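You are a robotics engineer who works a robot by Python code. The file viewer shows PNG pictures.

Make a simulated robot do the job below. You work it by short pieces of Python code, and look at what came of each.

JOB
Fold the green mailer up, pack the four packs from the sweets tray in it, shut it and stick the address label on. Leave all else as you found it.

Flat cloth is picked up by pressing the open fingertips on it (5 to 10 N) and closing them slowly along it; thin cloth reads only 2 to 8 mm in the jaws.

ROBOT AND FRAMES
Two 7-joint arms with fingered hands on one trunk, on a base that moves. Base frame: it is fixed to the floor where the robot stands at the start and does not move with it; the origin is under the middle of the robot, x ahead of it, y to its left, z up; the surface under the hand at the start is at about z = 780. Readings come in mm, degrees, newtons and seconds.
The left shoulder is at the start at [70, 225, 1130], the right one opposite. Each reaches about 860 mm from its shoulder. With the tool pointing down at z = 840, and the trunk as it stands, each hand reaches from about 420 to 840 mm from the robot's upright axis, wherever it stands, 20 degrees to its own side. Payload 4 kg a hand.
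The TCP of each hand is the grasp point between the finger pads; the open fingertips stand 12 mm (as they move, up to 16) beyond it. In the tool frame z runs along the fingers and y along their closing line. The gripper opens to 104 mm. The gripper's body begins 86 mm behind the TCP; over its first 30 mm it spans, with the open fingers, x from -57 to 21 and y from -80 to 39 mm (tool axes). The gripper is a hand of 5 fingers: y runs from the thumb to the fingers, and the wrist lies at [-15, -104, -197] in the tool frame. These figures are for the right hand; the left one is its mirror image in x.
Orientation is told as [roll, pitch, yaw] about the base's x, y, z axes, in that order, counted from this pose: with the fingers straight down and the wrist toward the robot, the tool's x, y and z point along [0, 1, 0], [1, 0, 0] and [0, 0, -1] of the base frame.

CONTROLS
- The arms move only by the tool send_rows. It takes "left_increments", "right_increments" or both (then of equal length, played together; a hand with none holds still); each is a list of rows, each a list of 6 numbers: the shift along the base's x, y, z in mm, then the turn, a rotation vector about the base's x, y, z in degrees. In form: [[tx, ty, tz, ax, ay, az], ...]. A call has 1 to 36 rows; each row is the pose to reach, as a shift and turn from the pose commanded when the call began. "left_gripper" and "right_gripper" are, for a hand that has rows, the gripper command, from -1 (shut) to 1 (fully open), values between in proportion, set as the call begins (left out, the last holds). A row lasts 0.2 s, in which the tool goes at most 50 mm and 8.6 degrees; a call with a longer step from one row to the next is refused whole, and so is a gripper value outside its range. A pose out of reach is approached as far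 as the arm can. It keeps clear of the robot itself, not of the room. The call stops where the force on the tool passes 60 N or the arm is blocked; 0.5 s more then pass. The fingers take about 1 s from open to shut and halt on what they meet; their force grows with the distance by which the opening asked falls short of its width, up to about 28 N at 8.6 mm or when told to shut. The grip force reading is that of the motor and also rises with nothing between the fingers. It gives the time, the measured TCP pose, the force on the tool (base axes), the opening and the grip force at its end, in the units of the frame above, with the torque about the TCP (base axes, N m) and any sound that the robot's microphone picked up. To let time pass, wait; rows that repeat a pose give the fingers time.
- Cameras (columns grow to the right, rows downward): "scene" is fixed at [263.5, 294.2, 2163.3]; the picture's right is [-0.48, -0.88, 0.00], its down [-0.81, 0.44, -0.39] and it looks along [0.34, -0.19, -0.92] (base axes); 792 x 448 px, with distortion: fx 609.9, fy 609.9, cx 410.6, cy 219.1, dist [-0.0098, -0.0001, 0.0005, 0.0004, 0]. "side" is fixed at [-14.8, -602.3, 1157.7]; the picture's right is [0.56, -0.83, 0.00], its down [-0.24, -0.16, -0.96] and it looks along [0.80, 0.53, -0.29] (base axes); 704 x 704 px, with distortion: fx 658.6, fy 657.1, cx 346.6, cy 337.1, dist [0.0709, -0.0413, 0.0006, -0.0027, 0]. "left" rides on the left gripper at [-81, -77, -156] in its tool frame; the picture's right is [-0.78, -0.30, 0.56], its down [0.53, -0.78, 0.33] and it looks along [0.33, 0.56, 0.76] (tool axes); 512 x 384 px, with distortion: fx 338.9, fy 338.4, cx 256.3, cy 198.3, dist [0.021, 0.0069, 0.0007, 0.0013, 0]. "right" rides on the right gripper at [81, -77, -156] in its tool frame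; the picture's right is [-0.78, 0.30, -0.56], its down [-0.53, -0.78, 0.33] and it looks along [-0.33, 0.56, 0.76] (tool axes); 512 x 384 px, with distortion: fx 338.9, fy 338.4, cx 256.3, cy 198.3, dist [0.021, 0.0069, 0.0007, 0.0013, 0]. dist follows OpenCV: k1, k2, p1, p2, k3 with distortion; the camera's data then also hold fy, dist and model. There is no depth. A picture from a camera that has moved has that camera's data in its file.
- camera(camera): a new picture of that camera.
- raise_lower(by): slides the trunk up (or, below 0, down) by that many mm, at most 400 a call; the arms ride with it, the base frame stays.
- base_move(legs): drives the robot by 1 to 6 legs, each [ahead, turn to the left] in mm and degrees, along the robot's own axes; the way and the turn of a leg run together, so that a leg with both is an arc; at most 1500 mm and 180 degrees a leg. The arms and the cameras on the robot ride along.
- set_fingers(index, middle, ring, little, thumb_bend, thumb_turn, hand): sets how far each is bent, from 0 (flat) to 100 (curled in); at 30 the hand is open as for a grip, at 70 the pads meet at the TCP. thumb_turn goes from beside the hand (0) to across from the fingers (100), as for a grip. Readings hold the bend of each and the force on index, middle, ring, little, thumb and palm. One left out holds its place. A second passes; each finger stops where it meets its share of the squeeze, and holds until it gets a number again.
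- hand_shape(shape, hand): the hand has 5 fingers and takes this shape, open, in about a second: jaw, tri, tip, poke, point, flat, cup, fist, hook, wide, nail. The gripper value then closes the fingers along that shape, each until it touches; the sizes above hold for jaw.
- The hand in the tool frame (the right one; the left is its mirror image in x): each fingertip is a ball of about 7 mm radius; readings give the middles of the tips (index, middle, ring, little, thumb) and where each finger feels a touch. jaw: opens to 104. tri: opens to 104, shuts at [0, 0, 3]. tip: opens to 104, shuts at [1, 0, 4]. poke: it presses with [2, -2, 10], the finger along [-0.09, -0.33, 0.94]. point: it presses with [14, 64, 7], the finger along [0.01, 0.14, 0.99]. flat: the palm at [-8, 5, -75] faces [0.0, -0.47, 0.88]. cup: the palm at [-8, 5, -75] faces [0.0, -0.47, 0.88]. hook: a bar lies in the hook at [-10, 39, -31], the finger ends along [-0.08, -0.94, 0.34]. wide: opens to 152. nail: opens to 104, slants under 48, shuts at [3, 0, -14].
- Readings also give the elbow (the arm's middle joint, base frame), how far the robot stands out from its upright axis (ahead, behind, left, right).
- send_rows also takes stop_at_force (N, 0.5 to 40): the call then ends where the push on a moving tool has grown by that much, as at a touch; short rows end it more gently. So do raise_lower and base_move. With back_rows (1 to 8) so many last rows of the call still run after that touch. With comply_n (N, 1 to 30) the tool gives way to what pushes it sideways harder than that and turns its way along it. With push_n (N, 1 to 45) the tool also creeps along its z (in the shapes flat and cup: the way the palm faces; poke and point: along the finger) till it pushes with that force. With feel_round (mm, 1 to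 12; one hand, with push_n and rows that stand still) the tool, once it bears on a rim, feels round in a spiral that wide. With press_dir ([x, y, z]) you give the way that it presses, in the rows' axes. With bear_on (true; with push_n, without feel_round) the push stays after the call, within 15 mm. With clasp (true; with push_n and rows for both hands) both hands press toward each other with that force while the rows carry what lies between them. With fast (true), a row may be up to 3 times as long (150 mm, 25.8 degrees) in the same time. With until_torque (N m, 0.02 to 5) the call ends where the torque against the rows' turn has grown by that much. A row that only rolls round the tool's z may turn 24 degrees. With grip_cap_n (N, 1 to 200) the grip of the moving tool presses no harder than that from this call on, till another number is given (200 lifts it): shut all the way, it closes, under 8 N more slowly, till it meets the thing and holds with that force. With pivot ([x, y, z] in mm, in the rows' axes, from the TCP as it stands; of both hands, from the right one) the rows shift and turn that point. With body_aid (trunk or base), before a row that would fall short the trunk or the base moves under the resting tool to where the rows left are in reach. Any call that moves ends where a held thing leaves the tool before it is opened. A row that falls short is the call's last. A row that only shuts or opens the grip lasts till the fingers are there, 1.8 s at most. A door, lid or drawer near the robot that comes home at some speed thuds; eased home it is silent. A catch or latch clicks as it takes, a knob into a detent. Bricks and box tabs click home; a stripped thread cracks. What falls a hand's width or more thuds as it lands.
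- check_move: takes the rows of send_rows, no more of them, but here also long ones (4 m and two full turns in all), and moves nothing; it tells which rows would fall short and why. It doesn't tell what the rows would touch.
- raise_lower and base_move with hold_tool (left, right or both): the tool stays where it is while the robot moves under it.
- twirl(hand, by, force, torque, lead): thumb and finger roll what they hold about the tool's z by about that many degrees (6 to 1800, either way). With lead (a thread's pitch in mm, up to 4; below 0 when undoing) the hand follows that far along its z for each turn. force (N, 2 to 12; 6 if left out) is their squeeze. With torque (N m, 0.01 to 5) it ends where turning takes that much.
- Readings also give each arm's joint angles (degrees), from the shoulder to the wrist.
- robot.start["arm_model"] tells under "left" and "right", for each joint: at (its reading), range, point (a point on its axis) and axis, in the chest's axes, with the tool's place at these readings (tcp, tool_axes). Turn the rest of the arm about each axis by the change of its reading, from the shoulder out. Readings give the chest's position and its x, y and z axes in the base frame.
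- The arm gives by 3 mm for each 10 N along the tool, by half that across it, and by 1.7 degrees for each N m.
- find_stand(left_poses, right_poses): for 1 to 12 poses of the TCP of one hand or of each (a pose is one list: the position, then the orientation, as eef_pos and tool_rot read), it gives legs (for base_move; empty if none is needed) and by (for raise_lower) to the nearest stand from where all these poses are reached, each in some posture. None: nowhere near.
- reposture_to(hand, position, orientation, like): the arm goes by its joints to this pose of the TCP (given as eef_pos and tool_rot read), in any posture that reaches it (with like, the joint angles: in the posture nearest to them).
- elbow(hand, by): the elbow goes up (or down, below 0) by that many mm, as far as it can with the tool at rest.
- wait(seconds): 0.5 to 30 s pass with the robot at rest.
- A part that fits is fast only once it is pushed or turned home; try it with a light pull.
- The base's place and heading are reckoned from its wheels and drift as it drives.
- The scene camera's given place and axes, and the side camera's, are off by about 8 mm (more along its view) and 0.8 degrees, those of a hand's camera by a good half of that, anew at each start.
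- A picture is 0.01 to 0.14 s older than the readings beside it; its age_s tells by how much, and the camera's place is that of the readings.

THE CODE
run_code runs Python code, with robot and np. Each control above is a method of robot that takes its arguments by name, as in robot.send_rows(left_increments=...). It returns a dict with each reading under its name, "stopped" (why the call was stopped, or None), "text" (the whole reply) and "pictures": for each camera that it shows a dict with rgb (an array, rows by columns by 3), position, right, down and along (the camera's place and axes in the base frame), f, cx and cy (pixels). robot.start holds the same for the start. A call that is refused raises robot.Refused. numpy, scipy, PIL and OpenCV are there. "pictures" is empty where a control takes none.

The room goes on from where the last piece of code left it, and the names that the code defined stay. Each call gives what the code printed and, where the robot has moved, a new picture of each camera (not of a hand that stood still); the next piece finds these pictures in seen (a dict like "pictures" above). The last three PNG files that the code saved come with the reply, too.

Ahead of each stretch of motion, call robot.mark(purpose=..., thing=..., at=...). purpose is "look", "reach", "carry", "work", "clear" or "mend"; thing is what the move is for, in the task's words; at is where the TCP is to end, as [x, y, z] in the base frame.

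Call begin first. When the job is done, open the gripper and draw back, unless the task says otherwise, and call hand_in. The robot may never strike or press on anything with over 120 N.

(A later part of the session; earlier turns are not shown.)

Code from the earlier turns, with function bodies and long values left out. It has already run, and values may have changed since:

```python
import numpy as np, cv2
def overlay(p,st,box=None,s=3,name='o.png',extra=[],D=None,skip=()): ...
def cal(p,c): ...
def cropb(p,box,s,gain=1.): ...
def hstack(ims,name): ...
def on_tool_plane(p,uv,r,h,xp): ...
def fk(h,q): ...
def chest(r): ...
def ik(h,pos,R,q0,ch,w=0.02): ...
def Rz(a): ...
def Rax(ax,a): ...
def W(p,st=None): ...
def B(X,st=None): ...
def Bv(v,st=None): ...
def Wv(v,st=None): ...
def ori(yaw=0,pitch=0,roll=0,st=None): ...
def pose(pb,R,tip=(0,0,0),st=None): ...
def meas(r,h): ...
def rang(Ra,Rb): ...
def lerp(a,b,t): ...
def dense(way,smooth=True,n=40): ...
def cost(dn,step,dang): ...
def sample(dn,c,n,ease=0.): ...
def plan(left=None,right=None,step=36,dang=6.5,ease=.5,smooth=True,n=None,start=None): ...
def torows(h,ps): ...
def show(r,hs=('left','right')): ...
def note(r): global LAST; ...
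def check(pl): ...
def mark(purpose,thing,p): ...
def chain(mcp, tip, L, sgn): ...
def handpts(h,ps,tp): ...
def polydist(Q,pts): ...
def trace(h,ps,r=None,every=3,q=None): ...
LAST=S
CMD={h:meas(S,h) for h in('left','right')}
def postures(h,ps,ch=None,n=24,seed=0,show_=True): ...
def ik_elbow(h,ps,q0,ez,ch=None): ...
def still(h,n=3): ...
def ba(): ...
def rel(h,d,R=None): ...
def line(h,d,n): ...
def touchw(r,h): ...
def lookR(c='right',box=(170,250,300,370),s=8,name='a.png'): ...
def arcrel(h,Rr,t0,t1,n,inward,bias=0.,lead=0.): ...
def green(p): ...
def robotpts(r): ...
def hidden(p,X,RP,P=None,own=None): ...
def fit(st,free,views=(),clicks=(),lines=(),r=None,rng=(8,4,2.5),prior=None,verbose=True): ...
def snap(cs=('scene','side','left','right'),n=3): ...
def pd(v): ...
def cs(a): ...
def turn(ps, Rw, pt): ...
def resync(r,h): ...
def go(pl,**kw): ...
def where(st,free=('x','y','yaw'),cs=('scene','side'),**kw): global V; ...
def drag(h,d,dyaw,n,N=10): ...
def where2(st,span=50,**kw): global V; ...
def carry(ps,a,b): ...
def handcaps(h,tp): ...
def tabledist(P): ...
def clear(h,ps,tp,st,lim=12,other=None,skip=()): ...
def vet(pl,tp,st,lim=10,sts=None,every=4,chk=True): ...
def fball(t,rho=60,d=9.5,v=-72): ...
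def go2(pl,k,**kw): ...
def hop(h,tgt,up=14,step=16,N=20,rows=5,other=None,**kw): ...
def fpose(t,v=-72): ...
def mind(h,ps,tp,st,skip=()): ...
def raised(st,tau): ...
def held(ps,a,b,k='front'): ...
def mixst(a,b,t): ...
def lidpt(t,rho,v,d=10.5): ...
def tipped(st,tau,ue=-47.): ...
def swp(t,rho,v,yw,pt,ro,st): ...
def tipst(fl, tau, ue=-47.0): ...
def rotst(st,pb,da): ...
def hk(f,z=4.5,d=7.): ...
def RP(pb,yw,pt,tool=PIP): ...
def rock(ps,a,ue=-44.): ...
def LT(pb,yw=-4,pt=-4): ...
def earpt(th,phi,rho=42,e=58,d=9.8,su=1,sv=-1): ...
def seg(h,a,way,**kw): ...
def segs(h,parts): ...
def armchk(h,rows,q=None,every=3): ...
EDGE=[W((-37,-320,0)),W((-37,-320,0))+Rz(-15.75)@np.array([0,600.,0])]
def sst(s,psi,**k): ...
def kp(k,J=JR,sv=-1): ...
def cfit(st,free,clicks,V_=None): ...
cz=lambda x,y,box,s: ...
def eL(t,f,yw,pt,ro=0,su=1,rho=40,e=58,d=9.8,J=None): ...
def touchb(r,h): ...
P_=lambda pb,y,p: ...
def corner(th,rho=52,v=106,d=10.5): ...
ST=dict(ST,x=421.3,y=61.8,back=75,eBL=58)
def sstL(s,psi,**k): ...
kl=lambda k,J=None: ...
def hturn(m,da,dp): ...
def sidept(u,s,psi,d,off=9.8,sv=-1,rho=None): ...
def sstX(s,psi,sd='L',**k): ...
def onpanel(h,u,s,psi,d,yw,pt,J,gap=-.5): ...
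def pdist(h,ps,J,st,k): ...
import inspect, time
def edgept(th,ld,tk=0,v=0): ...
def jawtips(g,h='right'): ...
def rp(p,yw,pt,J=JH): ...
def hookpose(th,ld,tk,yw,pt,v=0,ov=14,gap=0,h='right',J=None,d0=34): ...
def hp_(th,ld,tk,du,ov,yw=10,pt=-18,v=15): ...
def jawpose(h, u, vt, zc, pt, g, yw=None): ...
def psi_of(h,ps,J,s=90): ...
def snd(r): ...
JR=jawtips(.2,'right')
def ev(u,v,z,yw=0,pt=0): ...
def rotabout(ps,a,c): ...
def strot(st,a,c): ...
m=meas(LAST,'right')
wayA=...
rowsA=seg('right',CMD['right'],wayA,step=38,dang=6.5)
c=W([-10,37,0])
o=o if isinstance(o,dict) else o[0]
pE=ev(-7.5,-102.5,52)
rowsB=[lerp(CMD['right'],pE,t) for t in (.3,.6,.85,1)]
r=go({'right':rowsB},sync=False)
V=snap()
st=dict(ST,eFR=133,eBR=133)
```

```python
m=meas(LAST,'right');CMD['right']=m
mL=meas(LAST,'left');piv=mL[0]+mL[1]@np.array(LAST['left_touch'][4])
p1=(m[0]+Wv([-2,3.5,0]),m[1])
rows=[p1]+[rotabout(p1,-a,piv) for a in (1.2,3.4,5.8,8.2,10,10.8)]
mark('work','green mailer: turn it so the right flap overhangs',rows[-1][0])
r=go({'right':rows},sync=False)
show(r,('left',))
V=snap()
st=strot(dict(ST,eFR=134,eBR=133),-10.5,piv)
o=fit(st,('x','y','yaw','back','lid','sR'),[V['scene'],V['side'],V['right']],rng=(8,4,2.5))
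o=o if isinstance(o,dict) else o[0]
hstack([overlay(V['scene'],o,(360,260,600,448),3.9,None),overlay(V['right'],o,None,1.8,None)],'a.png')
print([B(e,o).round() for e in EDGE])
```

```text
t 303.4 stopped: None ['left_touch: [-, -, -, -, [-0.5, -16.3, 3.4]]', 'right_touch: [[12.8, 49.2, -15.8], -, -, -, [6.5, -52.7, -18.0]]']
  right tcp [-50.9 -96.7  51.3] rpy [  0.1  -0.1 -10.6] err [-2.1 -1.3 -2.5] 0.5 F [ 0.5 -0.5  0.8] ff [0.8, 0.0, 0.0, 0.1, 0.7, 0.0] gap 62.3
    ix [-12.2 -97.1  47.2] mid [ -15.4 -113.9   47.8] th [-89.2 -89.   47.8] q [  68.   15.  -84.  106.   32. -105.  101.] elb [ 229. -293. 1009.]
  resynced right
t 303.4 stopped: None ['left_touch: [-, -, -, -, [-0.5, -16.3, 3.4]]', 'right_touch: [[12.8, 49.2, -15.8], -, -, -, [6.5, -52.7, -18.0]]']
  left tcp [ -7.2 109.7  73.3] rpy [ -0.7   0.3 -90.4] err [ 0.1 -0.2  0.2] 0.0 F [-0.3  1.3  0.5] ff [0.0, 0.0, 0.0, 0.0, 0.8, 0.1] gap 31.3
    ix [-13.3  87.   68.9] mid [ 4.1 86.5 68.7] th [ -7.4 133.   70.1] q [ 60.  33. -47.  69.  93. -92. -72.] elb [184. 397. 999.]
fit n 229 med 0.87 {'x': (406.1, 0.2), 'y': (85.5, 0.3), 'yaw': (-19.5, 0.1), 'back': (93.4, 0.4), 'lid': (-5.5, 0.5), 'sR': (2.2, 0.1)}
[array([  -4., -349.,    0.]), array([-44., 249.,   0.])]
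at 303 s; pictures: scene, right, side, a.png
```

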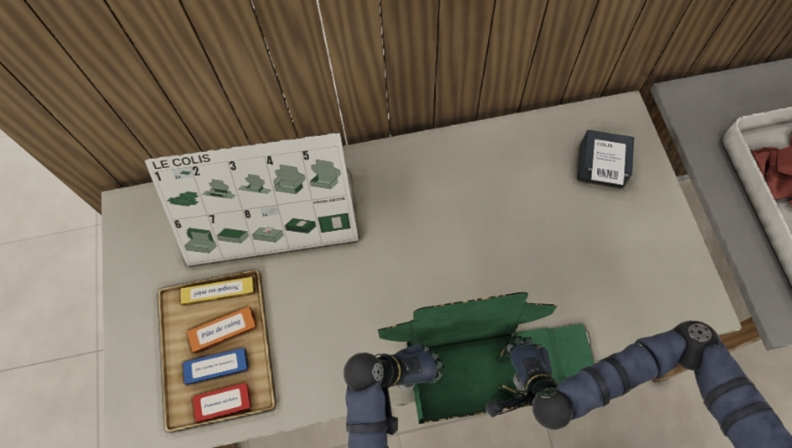

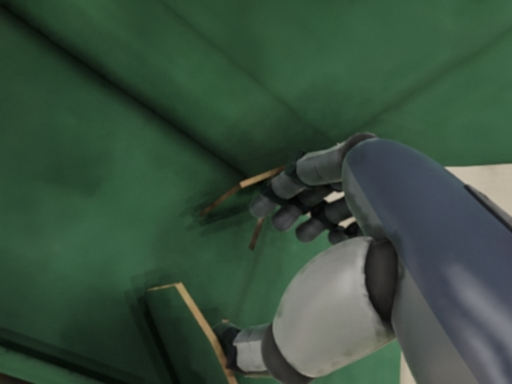

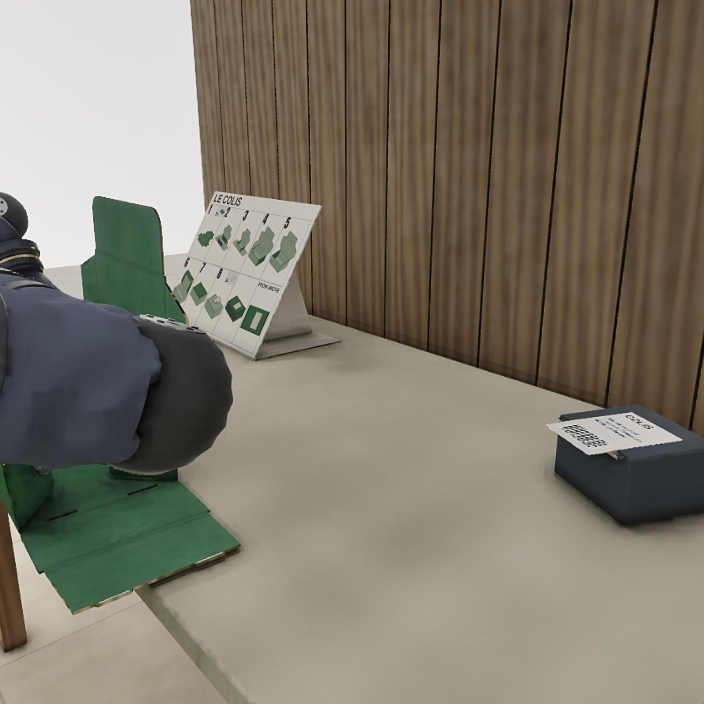

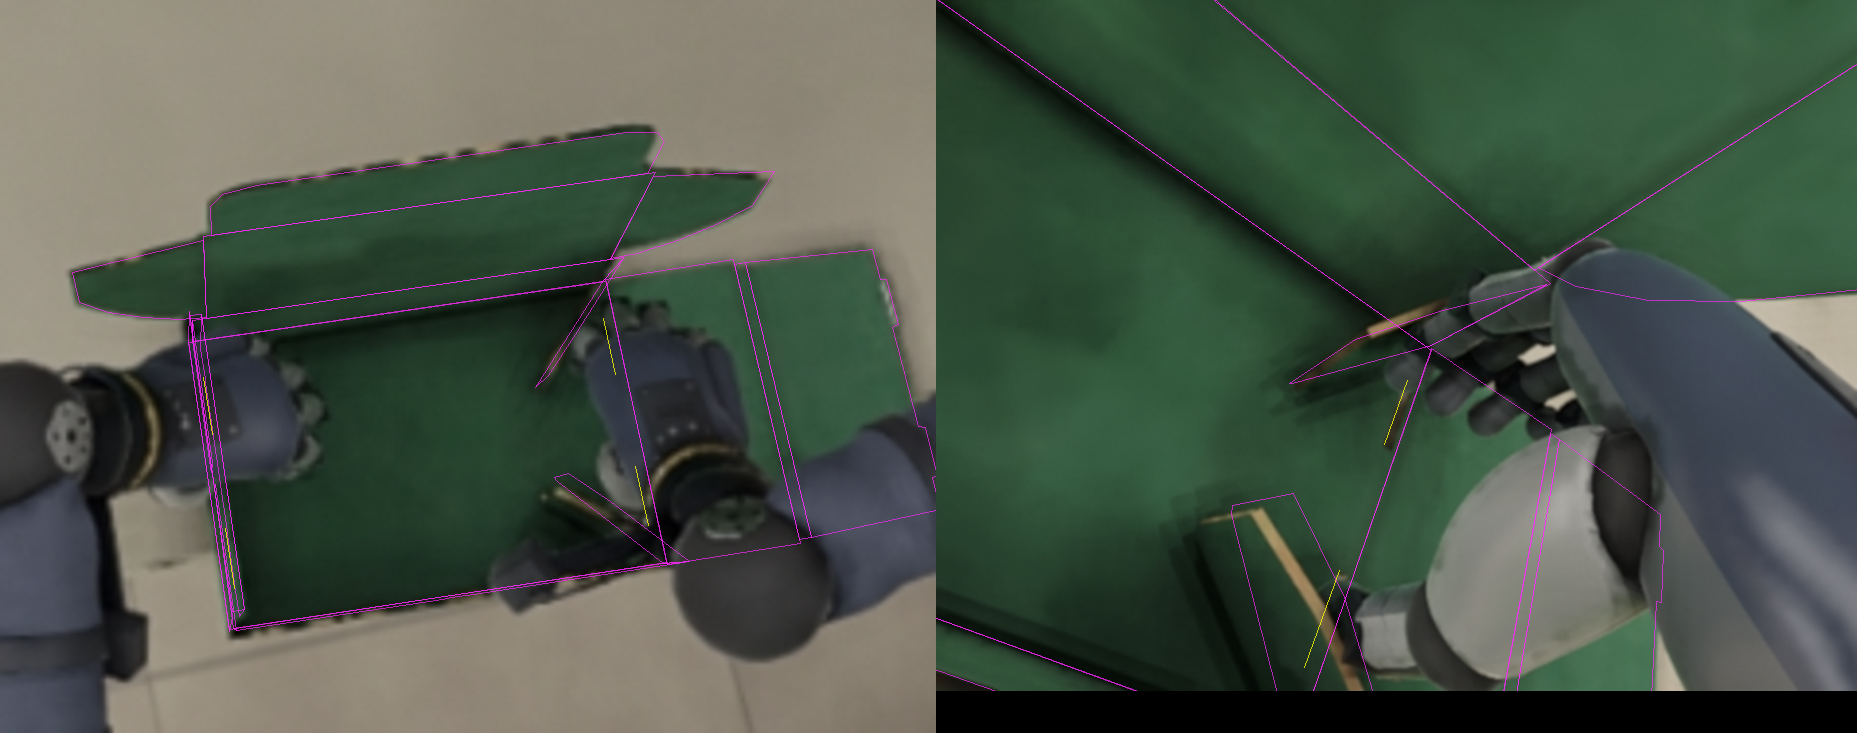

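```python
ST.update(x=406.1,y=85.5,yaw=-19.5,back=89,lid=-1.5,front=84,sR=2,eFR=85,eBR=76)
resync(LAST,'right');resync(LAST,'left');show(LAST)
kr=lambda k:kp(k,JR,sv=-1)
m=CMD['right'];b=B(m[0])
def fp(p,yw,pt): return pose(np.array(p,float),ori(yw,pt),JR[1])
preR=kr((-104,0,0,58,58,28,-57))
out1=[(m[0]+Wv([1,4.5,0]),m[1])]
outR=seg('right',out1[0],[ev(-8,-130,54),ev(-14,-175,66,3,-4),fp((-50,-225,85),12,-22),fp((-112,-250,45),22,-42),fp((-122,-262,-20),27,-54),preR],step=32,dang=6.5)
rowsR=out1+outR
print(len(rowsR),[clear('right',p,JR,ST,lim=14) for p in rowsR[4:]])
q=armchk('right',rowsR,None,3)
JL4=np.array(LAST['left_fingertips'])
l0=CMD['left'];bl=B(l0[0])
rowsL=[l0]*4+seg('left',l0,[(l0[0]+Wv([0,3,24]),l0[1]),(W([2,75,104]),ori(-81,0)),(W([7,32,70]),ori(-82,0)),(W([8,24,14]),ori(-82,0))],n=len(rowsR)-4)
print(len(rowsL),[clear('left',p,JL4,ST,lim=10) for p in rowsL[4:]])
armchk('left',rowsL,None,6)
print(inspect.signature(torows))
```

```text
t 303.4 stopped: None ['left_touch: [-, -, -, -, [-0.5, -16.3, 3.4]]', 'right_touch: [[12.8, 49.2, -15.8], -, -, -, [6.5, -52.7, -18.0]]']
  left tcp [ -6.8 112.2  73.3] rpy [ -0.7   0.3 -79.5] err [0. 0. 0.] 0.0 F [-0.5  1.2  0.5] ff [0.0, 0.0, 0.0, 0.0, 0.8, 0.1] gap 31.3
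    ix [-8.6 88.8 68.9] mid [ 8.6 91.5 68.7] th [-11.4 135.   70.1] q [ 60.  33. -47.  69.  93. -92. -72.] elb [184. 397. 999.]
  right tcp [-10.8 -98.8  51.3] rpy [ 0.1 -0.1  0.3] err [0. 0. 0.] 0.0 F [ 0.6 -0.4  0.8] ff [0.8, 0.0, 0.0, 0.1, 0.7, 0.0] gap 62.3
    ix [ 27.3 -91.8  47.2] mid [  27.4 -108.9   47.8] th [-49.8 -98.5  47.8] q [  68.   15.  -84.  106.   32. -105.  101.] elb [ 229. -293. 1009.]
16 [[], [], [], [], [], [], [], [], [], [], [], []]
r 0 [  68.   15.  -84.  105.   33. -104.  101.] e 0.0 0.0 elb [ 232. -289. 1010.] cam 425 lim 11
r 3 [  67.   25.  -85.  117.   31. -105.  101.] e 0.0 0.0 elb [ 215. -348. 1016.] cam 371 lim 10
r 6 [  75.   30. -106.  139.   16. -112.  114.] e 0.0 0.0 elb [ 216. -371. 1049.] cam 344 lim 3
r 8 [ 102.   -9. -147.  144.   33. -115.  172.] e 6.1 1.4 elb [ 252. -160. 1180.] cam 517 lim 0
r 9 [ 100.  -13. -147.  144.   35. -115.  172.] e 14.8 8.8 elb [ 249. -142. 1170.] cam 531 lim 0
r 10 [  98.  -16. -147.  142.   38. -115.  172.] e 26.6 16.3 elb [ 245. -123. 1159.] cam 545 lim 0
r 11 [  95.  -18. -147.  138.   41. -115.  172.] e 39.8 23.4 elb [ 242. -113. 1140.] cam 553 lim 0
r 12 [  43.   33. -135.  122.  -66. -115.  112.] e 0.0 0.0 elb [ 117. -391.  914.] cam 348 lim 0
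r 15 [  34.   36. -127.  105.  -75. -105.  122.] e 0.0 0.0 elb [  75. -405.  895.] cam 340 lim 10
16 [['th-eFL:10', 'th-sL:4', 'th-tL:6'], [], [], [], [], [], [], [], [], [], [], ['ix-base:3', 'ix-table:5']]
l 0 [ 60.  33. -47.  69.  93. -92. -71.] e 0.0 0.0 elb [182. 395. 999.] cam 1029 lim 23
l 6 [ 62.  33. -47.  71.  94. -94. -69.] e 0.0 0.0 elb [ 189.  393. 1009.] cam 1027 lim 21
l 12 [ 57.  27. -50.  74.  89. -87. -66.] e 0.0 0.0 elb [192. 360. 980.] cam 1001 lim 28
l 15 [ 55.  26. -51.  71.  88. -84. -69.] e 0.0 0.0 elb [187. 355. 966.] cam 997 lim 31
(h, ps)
at 303 s; pictures: none, as the robot has not moved
```

```python
AX=np.array([-137,-.7,0.])
def inv_move(ps,back,trn):
    # pose as seen if the robot had turned by trn and stood 'back' further behind
    c=AX-back*np.array([*cs(trn/2),0]);return (AX+Rz(-trn)@(ps[0]-c),Rz(-trn)@ps[1])
KR=[(-37,26,47,42,42,-53),(-32,40,63,44,51,-50),(-25,55,80,46,62,-47),(-17,70,97,48,72,-45),(-10,82,112,49,80,-44),(-3,88,128,50,85,-43),(0,90,145,49,89,-40),(2,90,163,48,90,-35)]
liftR=[kr((-48,0,0,42,58,28,-57)),kr((-46,8,8,43,40,30,-57)),kr((-42,20,20,45,28,35,-55))]+[onpanel('right',*k,JR,gap=0)[0] for k in KR]+[jawpose('right',-6,*a)[0] for a in ((139,73,-29,.2),(137,48,-16,.2),(134.5,33,0,-.8))]
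def chk(h,rows,back,trn):
    q=np.array(LAST[h+'_joint angles'],float);c=chest(LAST);r0=rows[0];out=[]
    for t in np.linspace(.2,1,5): q,e,ea,pts=ik(h,*inv_move(r0,back*t,trn*t),q,c)
    rg=np.array([j['range'] for j in robot.start['arm_model'][h]['joints']]) if 'joints' in robot.start['arm_model'][h] else None
    for p in rows:
        q,e,ea,pts=ik(h,*inv_move(p,back,trn),q,c);out.append((min((q-rg[:,0]).min(),(rg[:,1]-q).min()),e,q.copy()))
    return out
print(robot.start['arm_model']['right'].keys() if isinstance(robot.start['arm_model']['right'],dict) else type(robot.start['arm_model']['right']))
for back,trn in ((0,0),(70,0),(0,-16),(50,-12),(60,-16),(90,-16)):
    a=chk('right',rowsR+liftR,back,trn);b=chk('left',rowsL,back,trn)
    print(back,trn,'R lim',[int(x[0]) for x in a],'e',round(max(x[1] for x in a),1),'| L lim',int(min(x[0] for x in b)),round(max(x[1] for x in b),1),'elbow',int(min(x[2][3] for x in b)))
```

```text
dict_keys(['at', 'range', 'point', 'axis', 'slides', 'tcp', 'tool_axes'])
Traceback (most recent call last):
  File "code170", line 16, in <module>
    a=chk('right',rowsR+liftR,back,trn);b=chk('left',rowsL,back,trn)
  File "code170", line 12, in chk
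    q,e,ea,pts=ik(h,*inv_move(p,back,trn),q,c);out.append((min((q-rg[:,0]).min(),(rg[:,1]-q).min()),e,q.copy()))
                                                                  ~~^^^^^
TypeError: 'NoneType' object is not subscriptable
at 303 s; pictures: none, as the robot has not moved
```

```python
def chk(h,rows,back,trn):
    q=np.array(LAST[h+'_joint angles'],float);c=chest(LAST);r0=rows[0];out=[]
    for t in np.linspace(.2,1,5): q,e,ea,pts=ik(h,*inv_move(r0,back*t,trn*t),q,c)
    rg=np.array(robot.start['arm_model'][h]['range'],float)
    for p in rows:
        q,e,ea,pts=ik(h,*inv_move(p,back,trn),q,c);out.append((min((q-rg[:,0]).min(),(rg[:,1]-q).min()),e,q.copy()))
    return out
print(robot.start['arm_model']['right']['range'])
for back,trn in ((0,0),(70,0),(0,-16),(50,-12),(60,-16),(90,-16)):
    a=chk('right',rowsR+liftR,back,trn);b=chk('left',rowsL,back,trn)
    print(back,trn,'R lim',[int(x[0]) for x in a],'e',round(max(x[1] for x in a),1),'| L lim',int(min(x[0] for x in b)),round(max(x[1] for x in b),1),'elbow',int(min(x[2][3] for x in b)))
```

```text
[[-66.0, 170.0], [-23.0, 147.0], [-147.0, 147.0], [2.0, 144.0], [-164.0, 164.0], [-115.0, 115.0], [-172.0, 172.0]]
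0 0 R lim [10, 10, 9, 9, 9, 7, 2, 0, 0, 0, 0, 0, 0, 6, 9, 10, 16, 18, 19, 16, 11, 11, 16, 14, 0, 0, 0, 0, 8, 6] e 39.8 | L lim 20 0.0 elbow 69
70 0 R lim [19, 19, 18, 18, 18, 16, 12, 9, 5, 6, 9, 10, 11, 11, 12, 13, 19, 18, 16, 13, 11, 12, 13, 0, 0, 0, 0, 0, 29, 15] e 8.4 | L lim 19 0.0 elbow 38
0 -16 R lim [18, 17, 17, 16, 16, 14, 10, 7, 5, 6, 9, 10, 9, 9, 9, 9, 13, 12, 10, 9, 9, 10, 13, 0, 0, 0, 0, 0, 25, 13] e 7.4 | L lim 27 0.0 elbow 86
50 -12 R lim [21, 22, 21, 21, 21, 19, 16, 13, 9, 9, 12, 13, 11, 9, 9, 9, 12, 11, 9, 9, 9, 10, 8, 0, 0, 0, 0, 0, 33, 21] e 10.3 | L lim 21 0.0 elbow 67
60 -16 R lim [16, 19, 23, 24, 24, 22, 20, 17, 13, 12, 15, 18, 14, 12, 11, 11, 14, 14, 12, 10, 9, 10, 1, 0, 0, 0, 0, 40, 34, 27] e 12.5 | L lim 22 0.0 elbow 68
90 -16 R lim [14, 17, 21, 26, 28, 27, 24, 22, 17, 16, 18, 24, 20, 18, 18, 18, 20, 20, 19, 17, 16, 17, 0, 0, 0, 0, 0, 35, 30, 25] e 15.2 | L lim 20 0.0 elbow 57
at 303 s; pictures: none, as the robot has not moved
```

```python
def dens(h,way,a,step=20):
    return seg(h,a,way,step=step,dang=5)
for back,trn in ((50,-16),(0,-8)):
    L_=dens('right',liftR,preR)
    a=chk('right',rowsR+L_,back,trn)
    print(back,trn)
    for p,x in list(zip(rowsR+L_,a))[::3]: print(B(p[0]).round(),int(x[0]),round(x[1],1),x[2].round())
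```

```text
50 -16
[-10. -94.  51.] 17 0.0 [ 71.  -6. -86.  79.  33. -90.  87.]
[  -9. -156.   60.] 23 0.0 [ 71.   5. -86.  93.  32. -92.  87.]
[ -66. -210.   74.] 18 0.0 [ 70.  18. -95. 120.  14. -96.  94.]
[-133. -244.   47.] 11 0.0 [  64.   23. -117.  132.  -23. -100.  103.]
[-150. -261.  -30.] 12 0.0 [  57.   24. -135.  116.  -55.  -97.  117.]
[-130. -268.  -87.] 9 0.0 [  52.   21. -137.   98.  -62.  -95.  129.]
[ -99. -257.  -87.] 11 0.0 [  54.   20. -135.   95.  -60.  -91.  132.]
[ -73. -256.  -68.] 12 0.0 [  58.   22. -135.   97.  -59.  -88.  133.]
[ -69. -260.  -14.] 10 0.0 [  68.   27. -136.  109.  -58.  -82.  131.]
[ -60. -252.   43.] 9 0.0 [  82.   35. -137.  116.  -60.  -62.  136.]
[ -48. -216.   87.] 10 0.0 [  94.   33. -136.  114.  -65.  -43.  150.]
[ -29. -162.  109.] 0 3.2 [  90.   30. -121.  103.  -90.  -21.  172.]
[ -10. -115.   94.] 0 11.5 [  90.   21. -118.   95.  -90.  -12.  172.]
[  -6. -103.   62.] 39 0.0 [ 71.  16. -88.  76. -63.  33. 127.]
[  -6. -102.   43.] 32 0.0 [ 79.  11. -97.  73. -68.  36. 139.]
[  -6. -116.   34.] 26 0.0 [  83.    8. -102.   71.  -71.   40.  146.]
0 -8
[-10. -94.  51.] 14 0.0 [  69.    5.  -86.   98.   32. -101.   97.]
[  -9. -156.   60.] 13 0.0 [  69.   16.  -86.  110.   31. -102.   97.]
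[ -66. -210.   74.] 6 0.0 [  71.   23. -100.  134.   13. -109.  105.]
[-133. -244.   47.] 3 0.0 [  49.   30. -115.  141.  -39. -110.   94.]
[-150. -261.  -30.] 12 0.0 [  42.   33. -129.  121.  -67. -103.  109.]
[-130. -268.  -87.] 14 0.0 [  40.   31. -131.  104.  -72. -101.  122.]
[ -99. -257.  -87.] 17 0.0 [  42.   31. -129.  102.  -69.  -97.  124.]
[ -73. -256.  -68.] 18 0.0 [  47.   33. -129.  105.  -68.  -94.  125.]
[ -69. -260.  -14.] 15 0.0 [  56.   40. -131.  118.  -67.  -87.  122.]
[ -60. -252.   43.] 11 0.0 [  73.   49. -136.  128.  -66.  -68.  125.]
[ -48. -216.   87.] 11 0.0 [  88.   50. -135.  128.  -63.  -45.  134.]
[ -29. -162.  109.] 11 0.0 [  95.   43. -131.  117.  -81.  -28.  160.]
[ -10. -115.   94.] 0 5.1 [  95.   32. -127.  107.  -90.  -18.  172.]
[  -6. -103.   62.] 27 0.0 [  78.   32. -100.   98.  -71.   17.  144.]
[  -6. -102.   43.] 11 0.0 [  88.   25. -111.   95.  -79.   21.  161.]
[  -6. -116.   34.] 8 0.0 [  97.   19. -121.   94.  -73.   22.  164.]
at 303 s; pictures: none, as the robot has not moved
```

```python
mark('reach','green mailer: right side flap',preR[0])
r=robot.base_move(legs=[[-50,-15]],hold_tool='both');note(r)
show(r);print(r['robot x, y, heading'],r['chest position'])
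V=snap()
st=dict(ST,eFR=142,eBR=129)
o=fit(st,('x','y','yaw','back','lid','sR'),[V['scene'],V['side']],rng=(8,4,2.5))
o=o if isinstance(o,dict) else o[0]
hstack([overlay(V['scene'],o,(360,260,600,448),3.9,None),overlay(V['right'],o,None,1.8,None)],'a.png')
o2=fit(o,('x','y','yaw'),[V['left'],V['right']],rng=(8,4,2.5))
```

```text
t 306.4 stopped: None ['right_touch: [[12.8, 51.0, -19.9], -, -, -, [6.6, -50.9, -18.5]]']
  left tcp [ -4.  108.3  72.7] rpy [ -1.1   0.4 -79.9] err [ 2.9 -3.9 -0.6] 0.6 F [-0.2  0.7  0.4] ff [0.0, 0.1, 0.0, 0.0, 0.2, 0.1] gap 32.9
    ix [-5.9 84.9 68.3] mid [11.3 87.6 68. ] th [ -7.6 130.9  71.1] q [ 53.  50. -39.  70.  96. -91. -73.] elb [ 183.  388. 1006.]
  right tcp [  -9.  -103.1   51.5] rpy [-0.1  0.1 -0.1] err [ 1.8 -4.4  0.2] 0.5 F [-0.1 -0.   0.2] ff [0.7, 0.1, 0.0, 0.1, 0.7, 0.0] gap 63.5
    ix [ 30.  -97.1  47.6] mid [  29.1 -113.6   48. ] th [ -48.1 -102.6   48.2] q [ 71.  -4. -86.  81.  34. -91.  87.] elb [ 134. -269. 1025.]
[-187.7, 7.0, -15.5] [-189.6, 7.0, 1131.8]
fit n 252 med 0.8 {'x': (405.4, 0.3), 'y': (83.8, 0.3), 'yaw': (-21.8, 0.1), 'back': (94.2, 0.3), 'lid': (-6.2, 0.4), 'sR': (2.0, 0.2)}
fit n 54 med 1.37 {'x': (401.0, 0.3), 'y': (83.2, 0.2), 'yaw': (-22.2, 0.1)}
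at 307 s; pictures: scene, right, left, side, a.png
```

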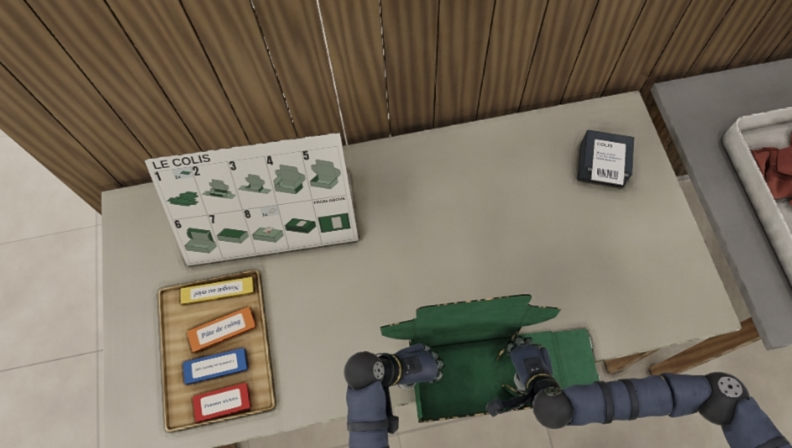

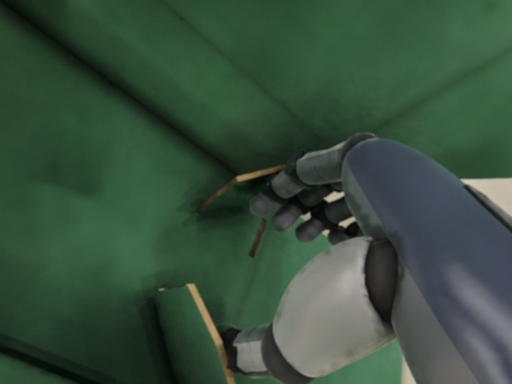

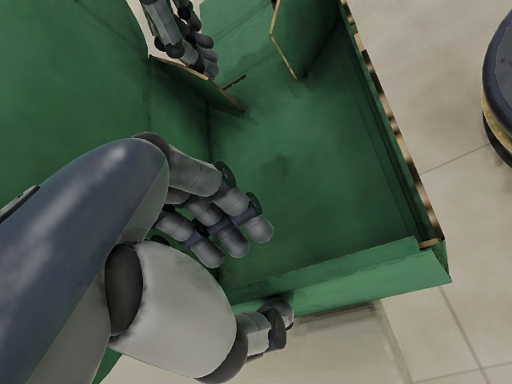

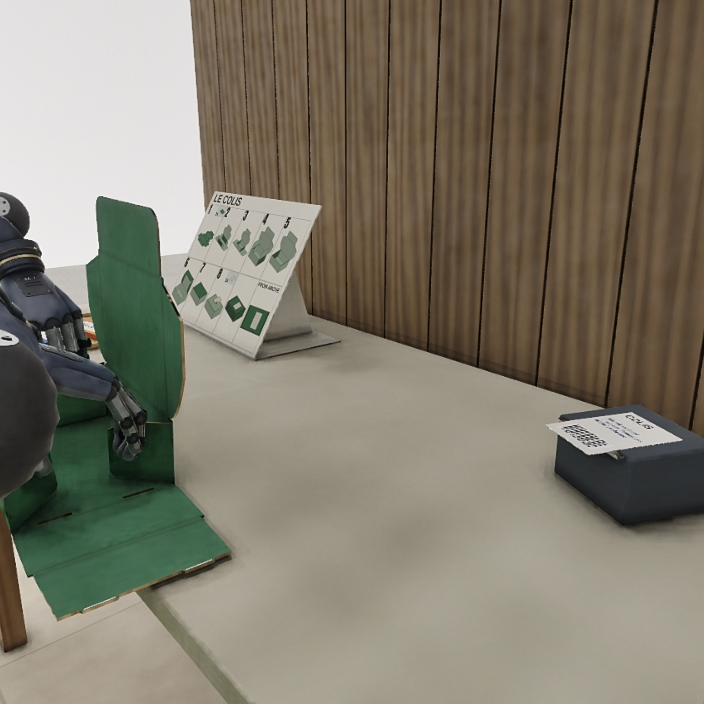

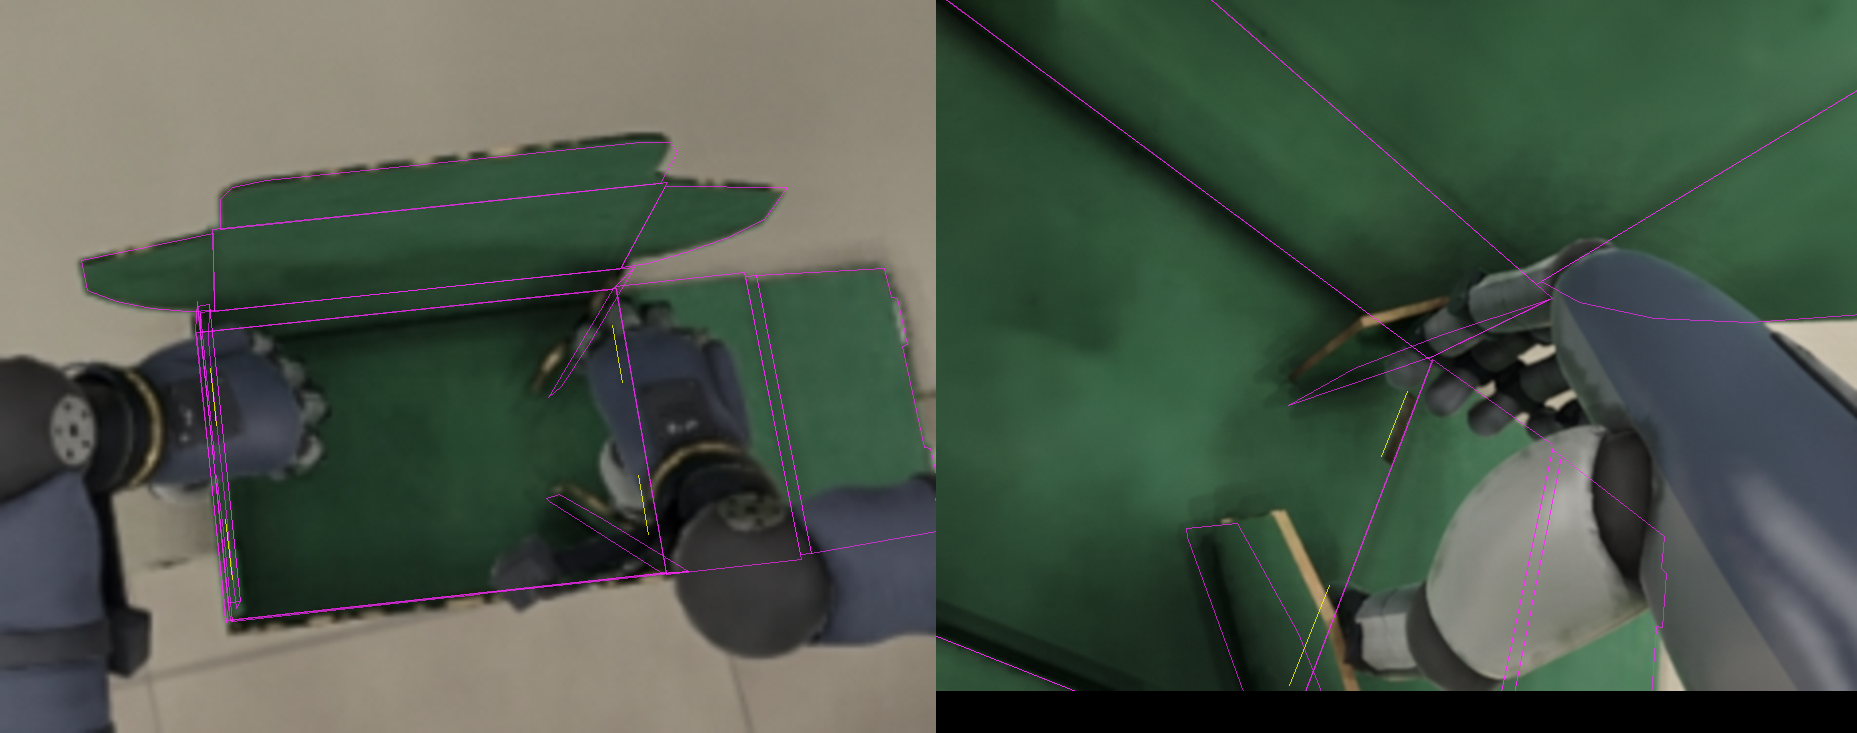

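```python
ST.update(x=401.5,y=83.4,yaw=-22,back=89,lid=-1,front=84,sR=2,eFR=85,eBR=77)
resync(LAST,'right');resync(LAST,'left')
print([B(e).round() for e in EDGE])
preR=kr((-100,0,0,56,58,28,-57))
rowsR=seg('right',CMD['right'],[ev(-8,-130,54),ev(-14,-175,66,3,-4),fp((-50,-225,85),12,-22),fp((-112,-250,45),22,-42),fp((-120,-262,-20),27,-54),preR],step=32,dang=6.5)
print(len(rowsR),[clear('right',p,JR,ST,lim=14) for p in rowsR[3:]])
l0=CMD['left']
rowsL=[l0]*3+seg('left',l0,[(l0[0]+Wv([0,3,24]),l0[1]),(W([2,75,104]),ori(-79,0)),(W([7,32,70]),ori(-80,0)),(W([8,24,14]),ori(-80,0))],n=len(rowsR)-3)
print(len(rowsL),[clear('left',p,JL4,ST,lim=8) for p in rowsL[3:]])
c=robot.check_move(left_increments=torows('left',rowsL),right_increments=torows('right',rowsR));print(c['text'][:600])
q=armchk('right',rowsR,None,4)
```

```text
[array([  14., -346.,    0.]), array([-51., 251.,   0.])]
15 [[], [], [], [], [], [], [], [], [], [], [], []]
15 [['th-sL:3', 'th-tL:5'], [], [], [], [], [], [], [], [], [], [], ['ix-base:3', 'ix-table:5']]
every row is in reach
left fingertips at the last pose, as now bent (base frame): [[407.0, 81.0, 793.0], [424.0, 77.0, 793.0], [440.0, 74.0, 797.0], [454.0, 69.0, 809.0], [423.0, 124.0, 795.0]]
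right fingertips at the last pose, as now bent (base frame): [[208.0, -107.0, 727.0], [209.0, -124.0, 726.0], [208.0, -141.0, 729.0], [201.0, -157.0, 737.0], [165.0, -117.0, 662.0]]
r 0 [ 71.  -2. -86.  85.  33. -93.  89.] e 0.0 0.0 elb [ 126. -283. 1025.] cam 374 lim 21
r 4 [ 71.  14. -92. 113.  22. -98.  95.] e 0.0 0.0 elb [  97. -367. 1023.] cam 293 lim 17
r 8 [  63.   20. -119.  133.  -24. -107.  104.] e 0.0 0.0 elb [  61. -394.  981.] cam 283 lim 8
r 12 [  53.   20. -137.  108.  -58. -103.  121.] e 0.0 0.0 elb [  23. -389.  929.] cam 315 lim 10
r 14 [  50.   19. -137.   99.  -60.  -99.  127.] e 0.0 0.0 elb [  17. -384.  918.] cam 326 lim 10
at 307 s; pictures: scene, side
```

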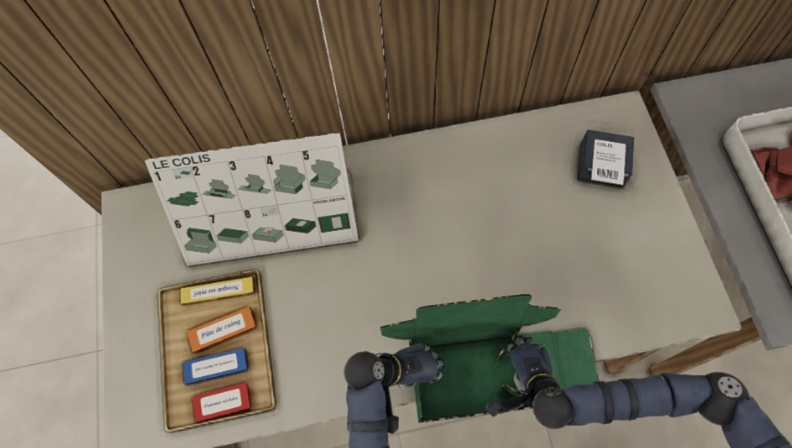

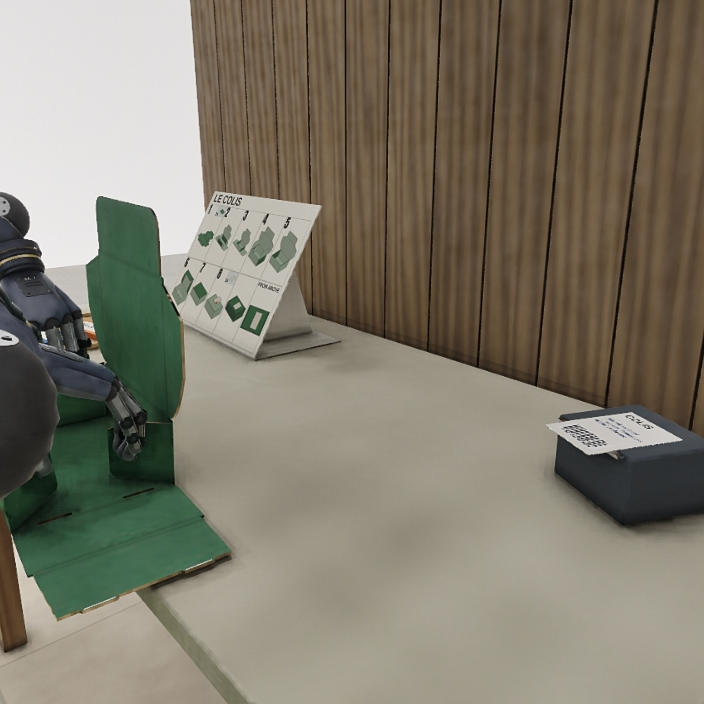

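```python
mark('reach','green mailer: right side flap (left hand holds the floor)',preR[0])
r=go({'left':rowsL,'right':rowsR})
if not r['stopped']:
    mark('work','green mailer: hold the floor down',CMD['left'][0]-[0,0,3])
    r=go({'left':[CMD['left']]*3},push_n=23,press_dir=[0,0,-1],bear_on=True)
print(touchb(r,'left'))
V=snap()
o=fit(dict(ST),('x','y','yaw','sR','eFR','eBR'),[V['scene'],V['side']],rng=(8,4,2.5))
o=o if isinstance(o,dict) else o[0]
hstack([overlay(V['scene'],o,(360,260,630,448),3.5,None),overlay(V['side'],o,(0,330,330,660),2.8,None)],'a.png')
hstack([overlay(V['left'],o,None,1.8,None),overlay(V['right'],o,None,1.8,None)],'b.png')
```

```text
t 310.0 stopped: None []
  left tcp [ 8.1 23.9 15.2] rpy [  0.    0.1 -79.9] err [ 0.1 -0.1  1.2] 0.1 F [-0.2 -0.5  1.4] ff [0.1, 0.0, 0.0, 0.0, 0.0, 0.0] gap 33.6
    ix [ 6.3  0.5 10.8] mid [23.5  3.2 10.9] th [ 3.8 47.4 13.7] q [ 48.  42. -42.  75.  91. -83. -69.] elb [185. 354. 970.]
  right tcp [-125.9 -267.7  -86.2] rpy [  0.2 -57.   28.1] err [ 0.4 -1.9  0.7] 0.3 F [ 0.7 -0.7 -0.7] ff [0.1, 0.0, 0.0, 0.0, 0.0, 0.0] gap 61.4
    ix [-108.6 -251.3  -55.8] mid [-100.1 -265.6  -56.2] th [-142.4 -275.9 -120.8] q [  41.   27. -123.   99.  -70.  -89.  122.] elb [ -32. -409.  897.]
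t 311.1 stopped: None ['left_touch: [[-10.3, 18.2, 10.3], -, -, -, -]']
  left tcp [ 8.7 19.6  9. ] rpy [  0.2  -0.6 -79.9] err [-0.3 -0.5  4.9] 0.6 F [-2.2 -3.8 16.2] ff [15.9, 0.2, 0.0, 0.0, 0.0, 0.0] gap 29.7
    ix [6.2 0.2 7.5] mid [22.8  2.2  6.4] th [ 6.1 30.2  8.1] q [ 47.  42. -42.  74.  91. -82. -70.] elb [184. 356. 971.]
[array([ 1.8, -0.2, -1.1]), None, None, None, None]
fit n 234 med 1.2 {'x': (401.3, 0.3), 'y': (86.3, 0.3), 'yaw': (-21.1, 0.1), 'sR': (2.2, 0.2), 'eFR': (77.0, 1.1), 'eBR': (76.5, 1.1)}
at 311 s; pictures: scene, right, left, side, a.png, b.png
```

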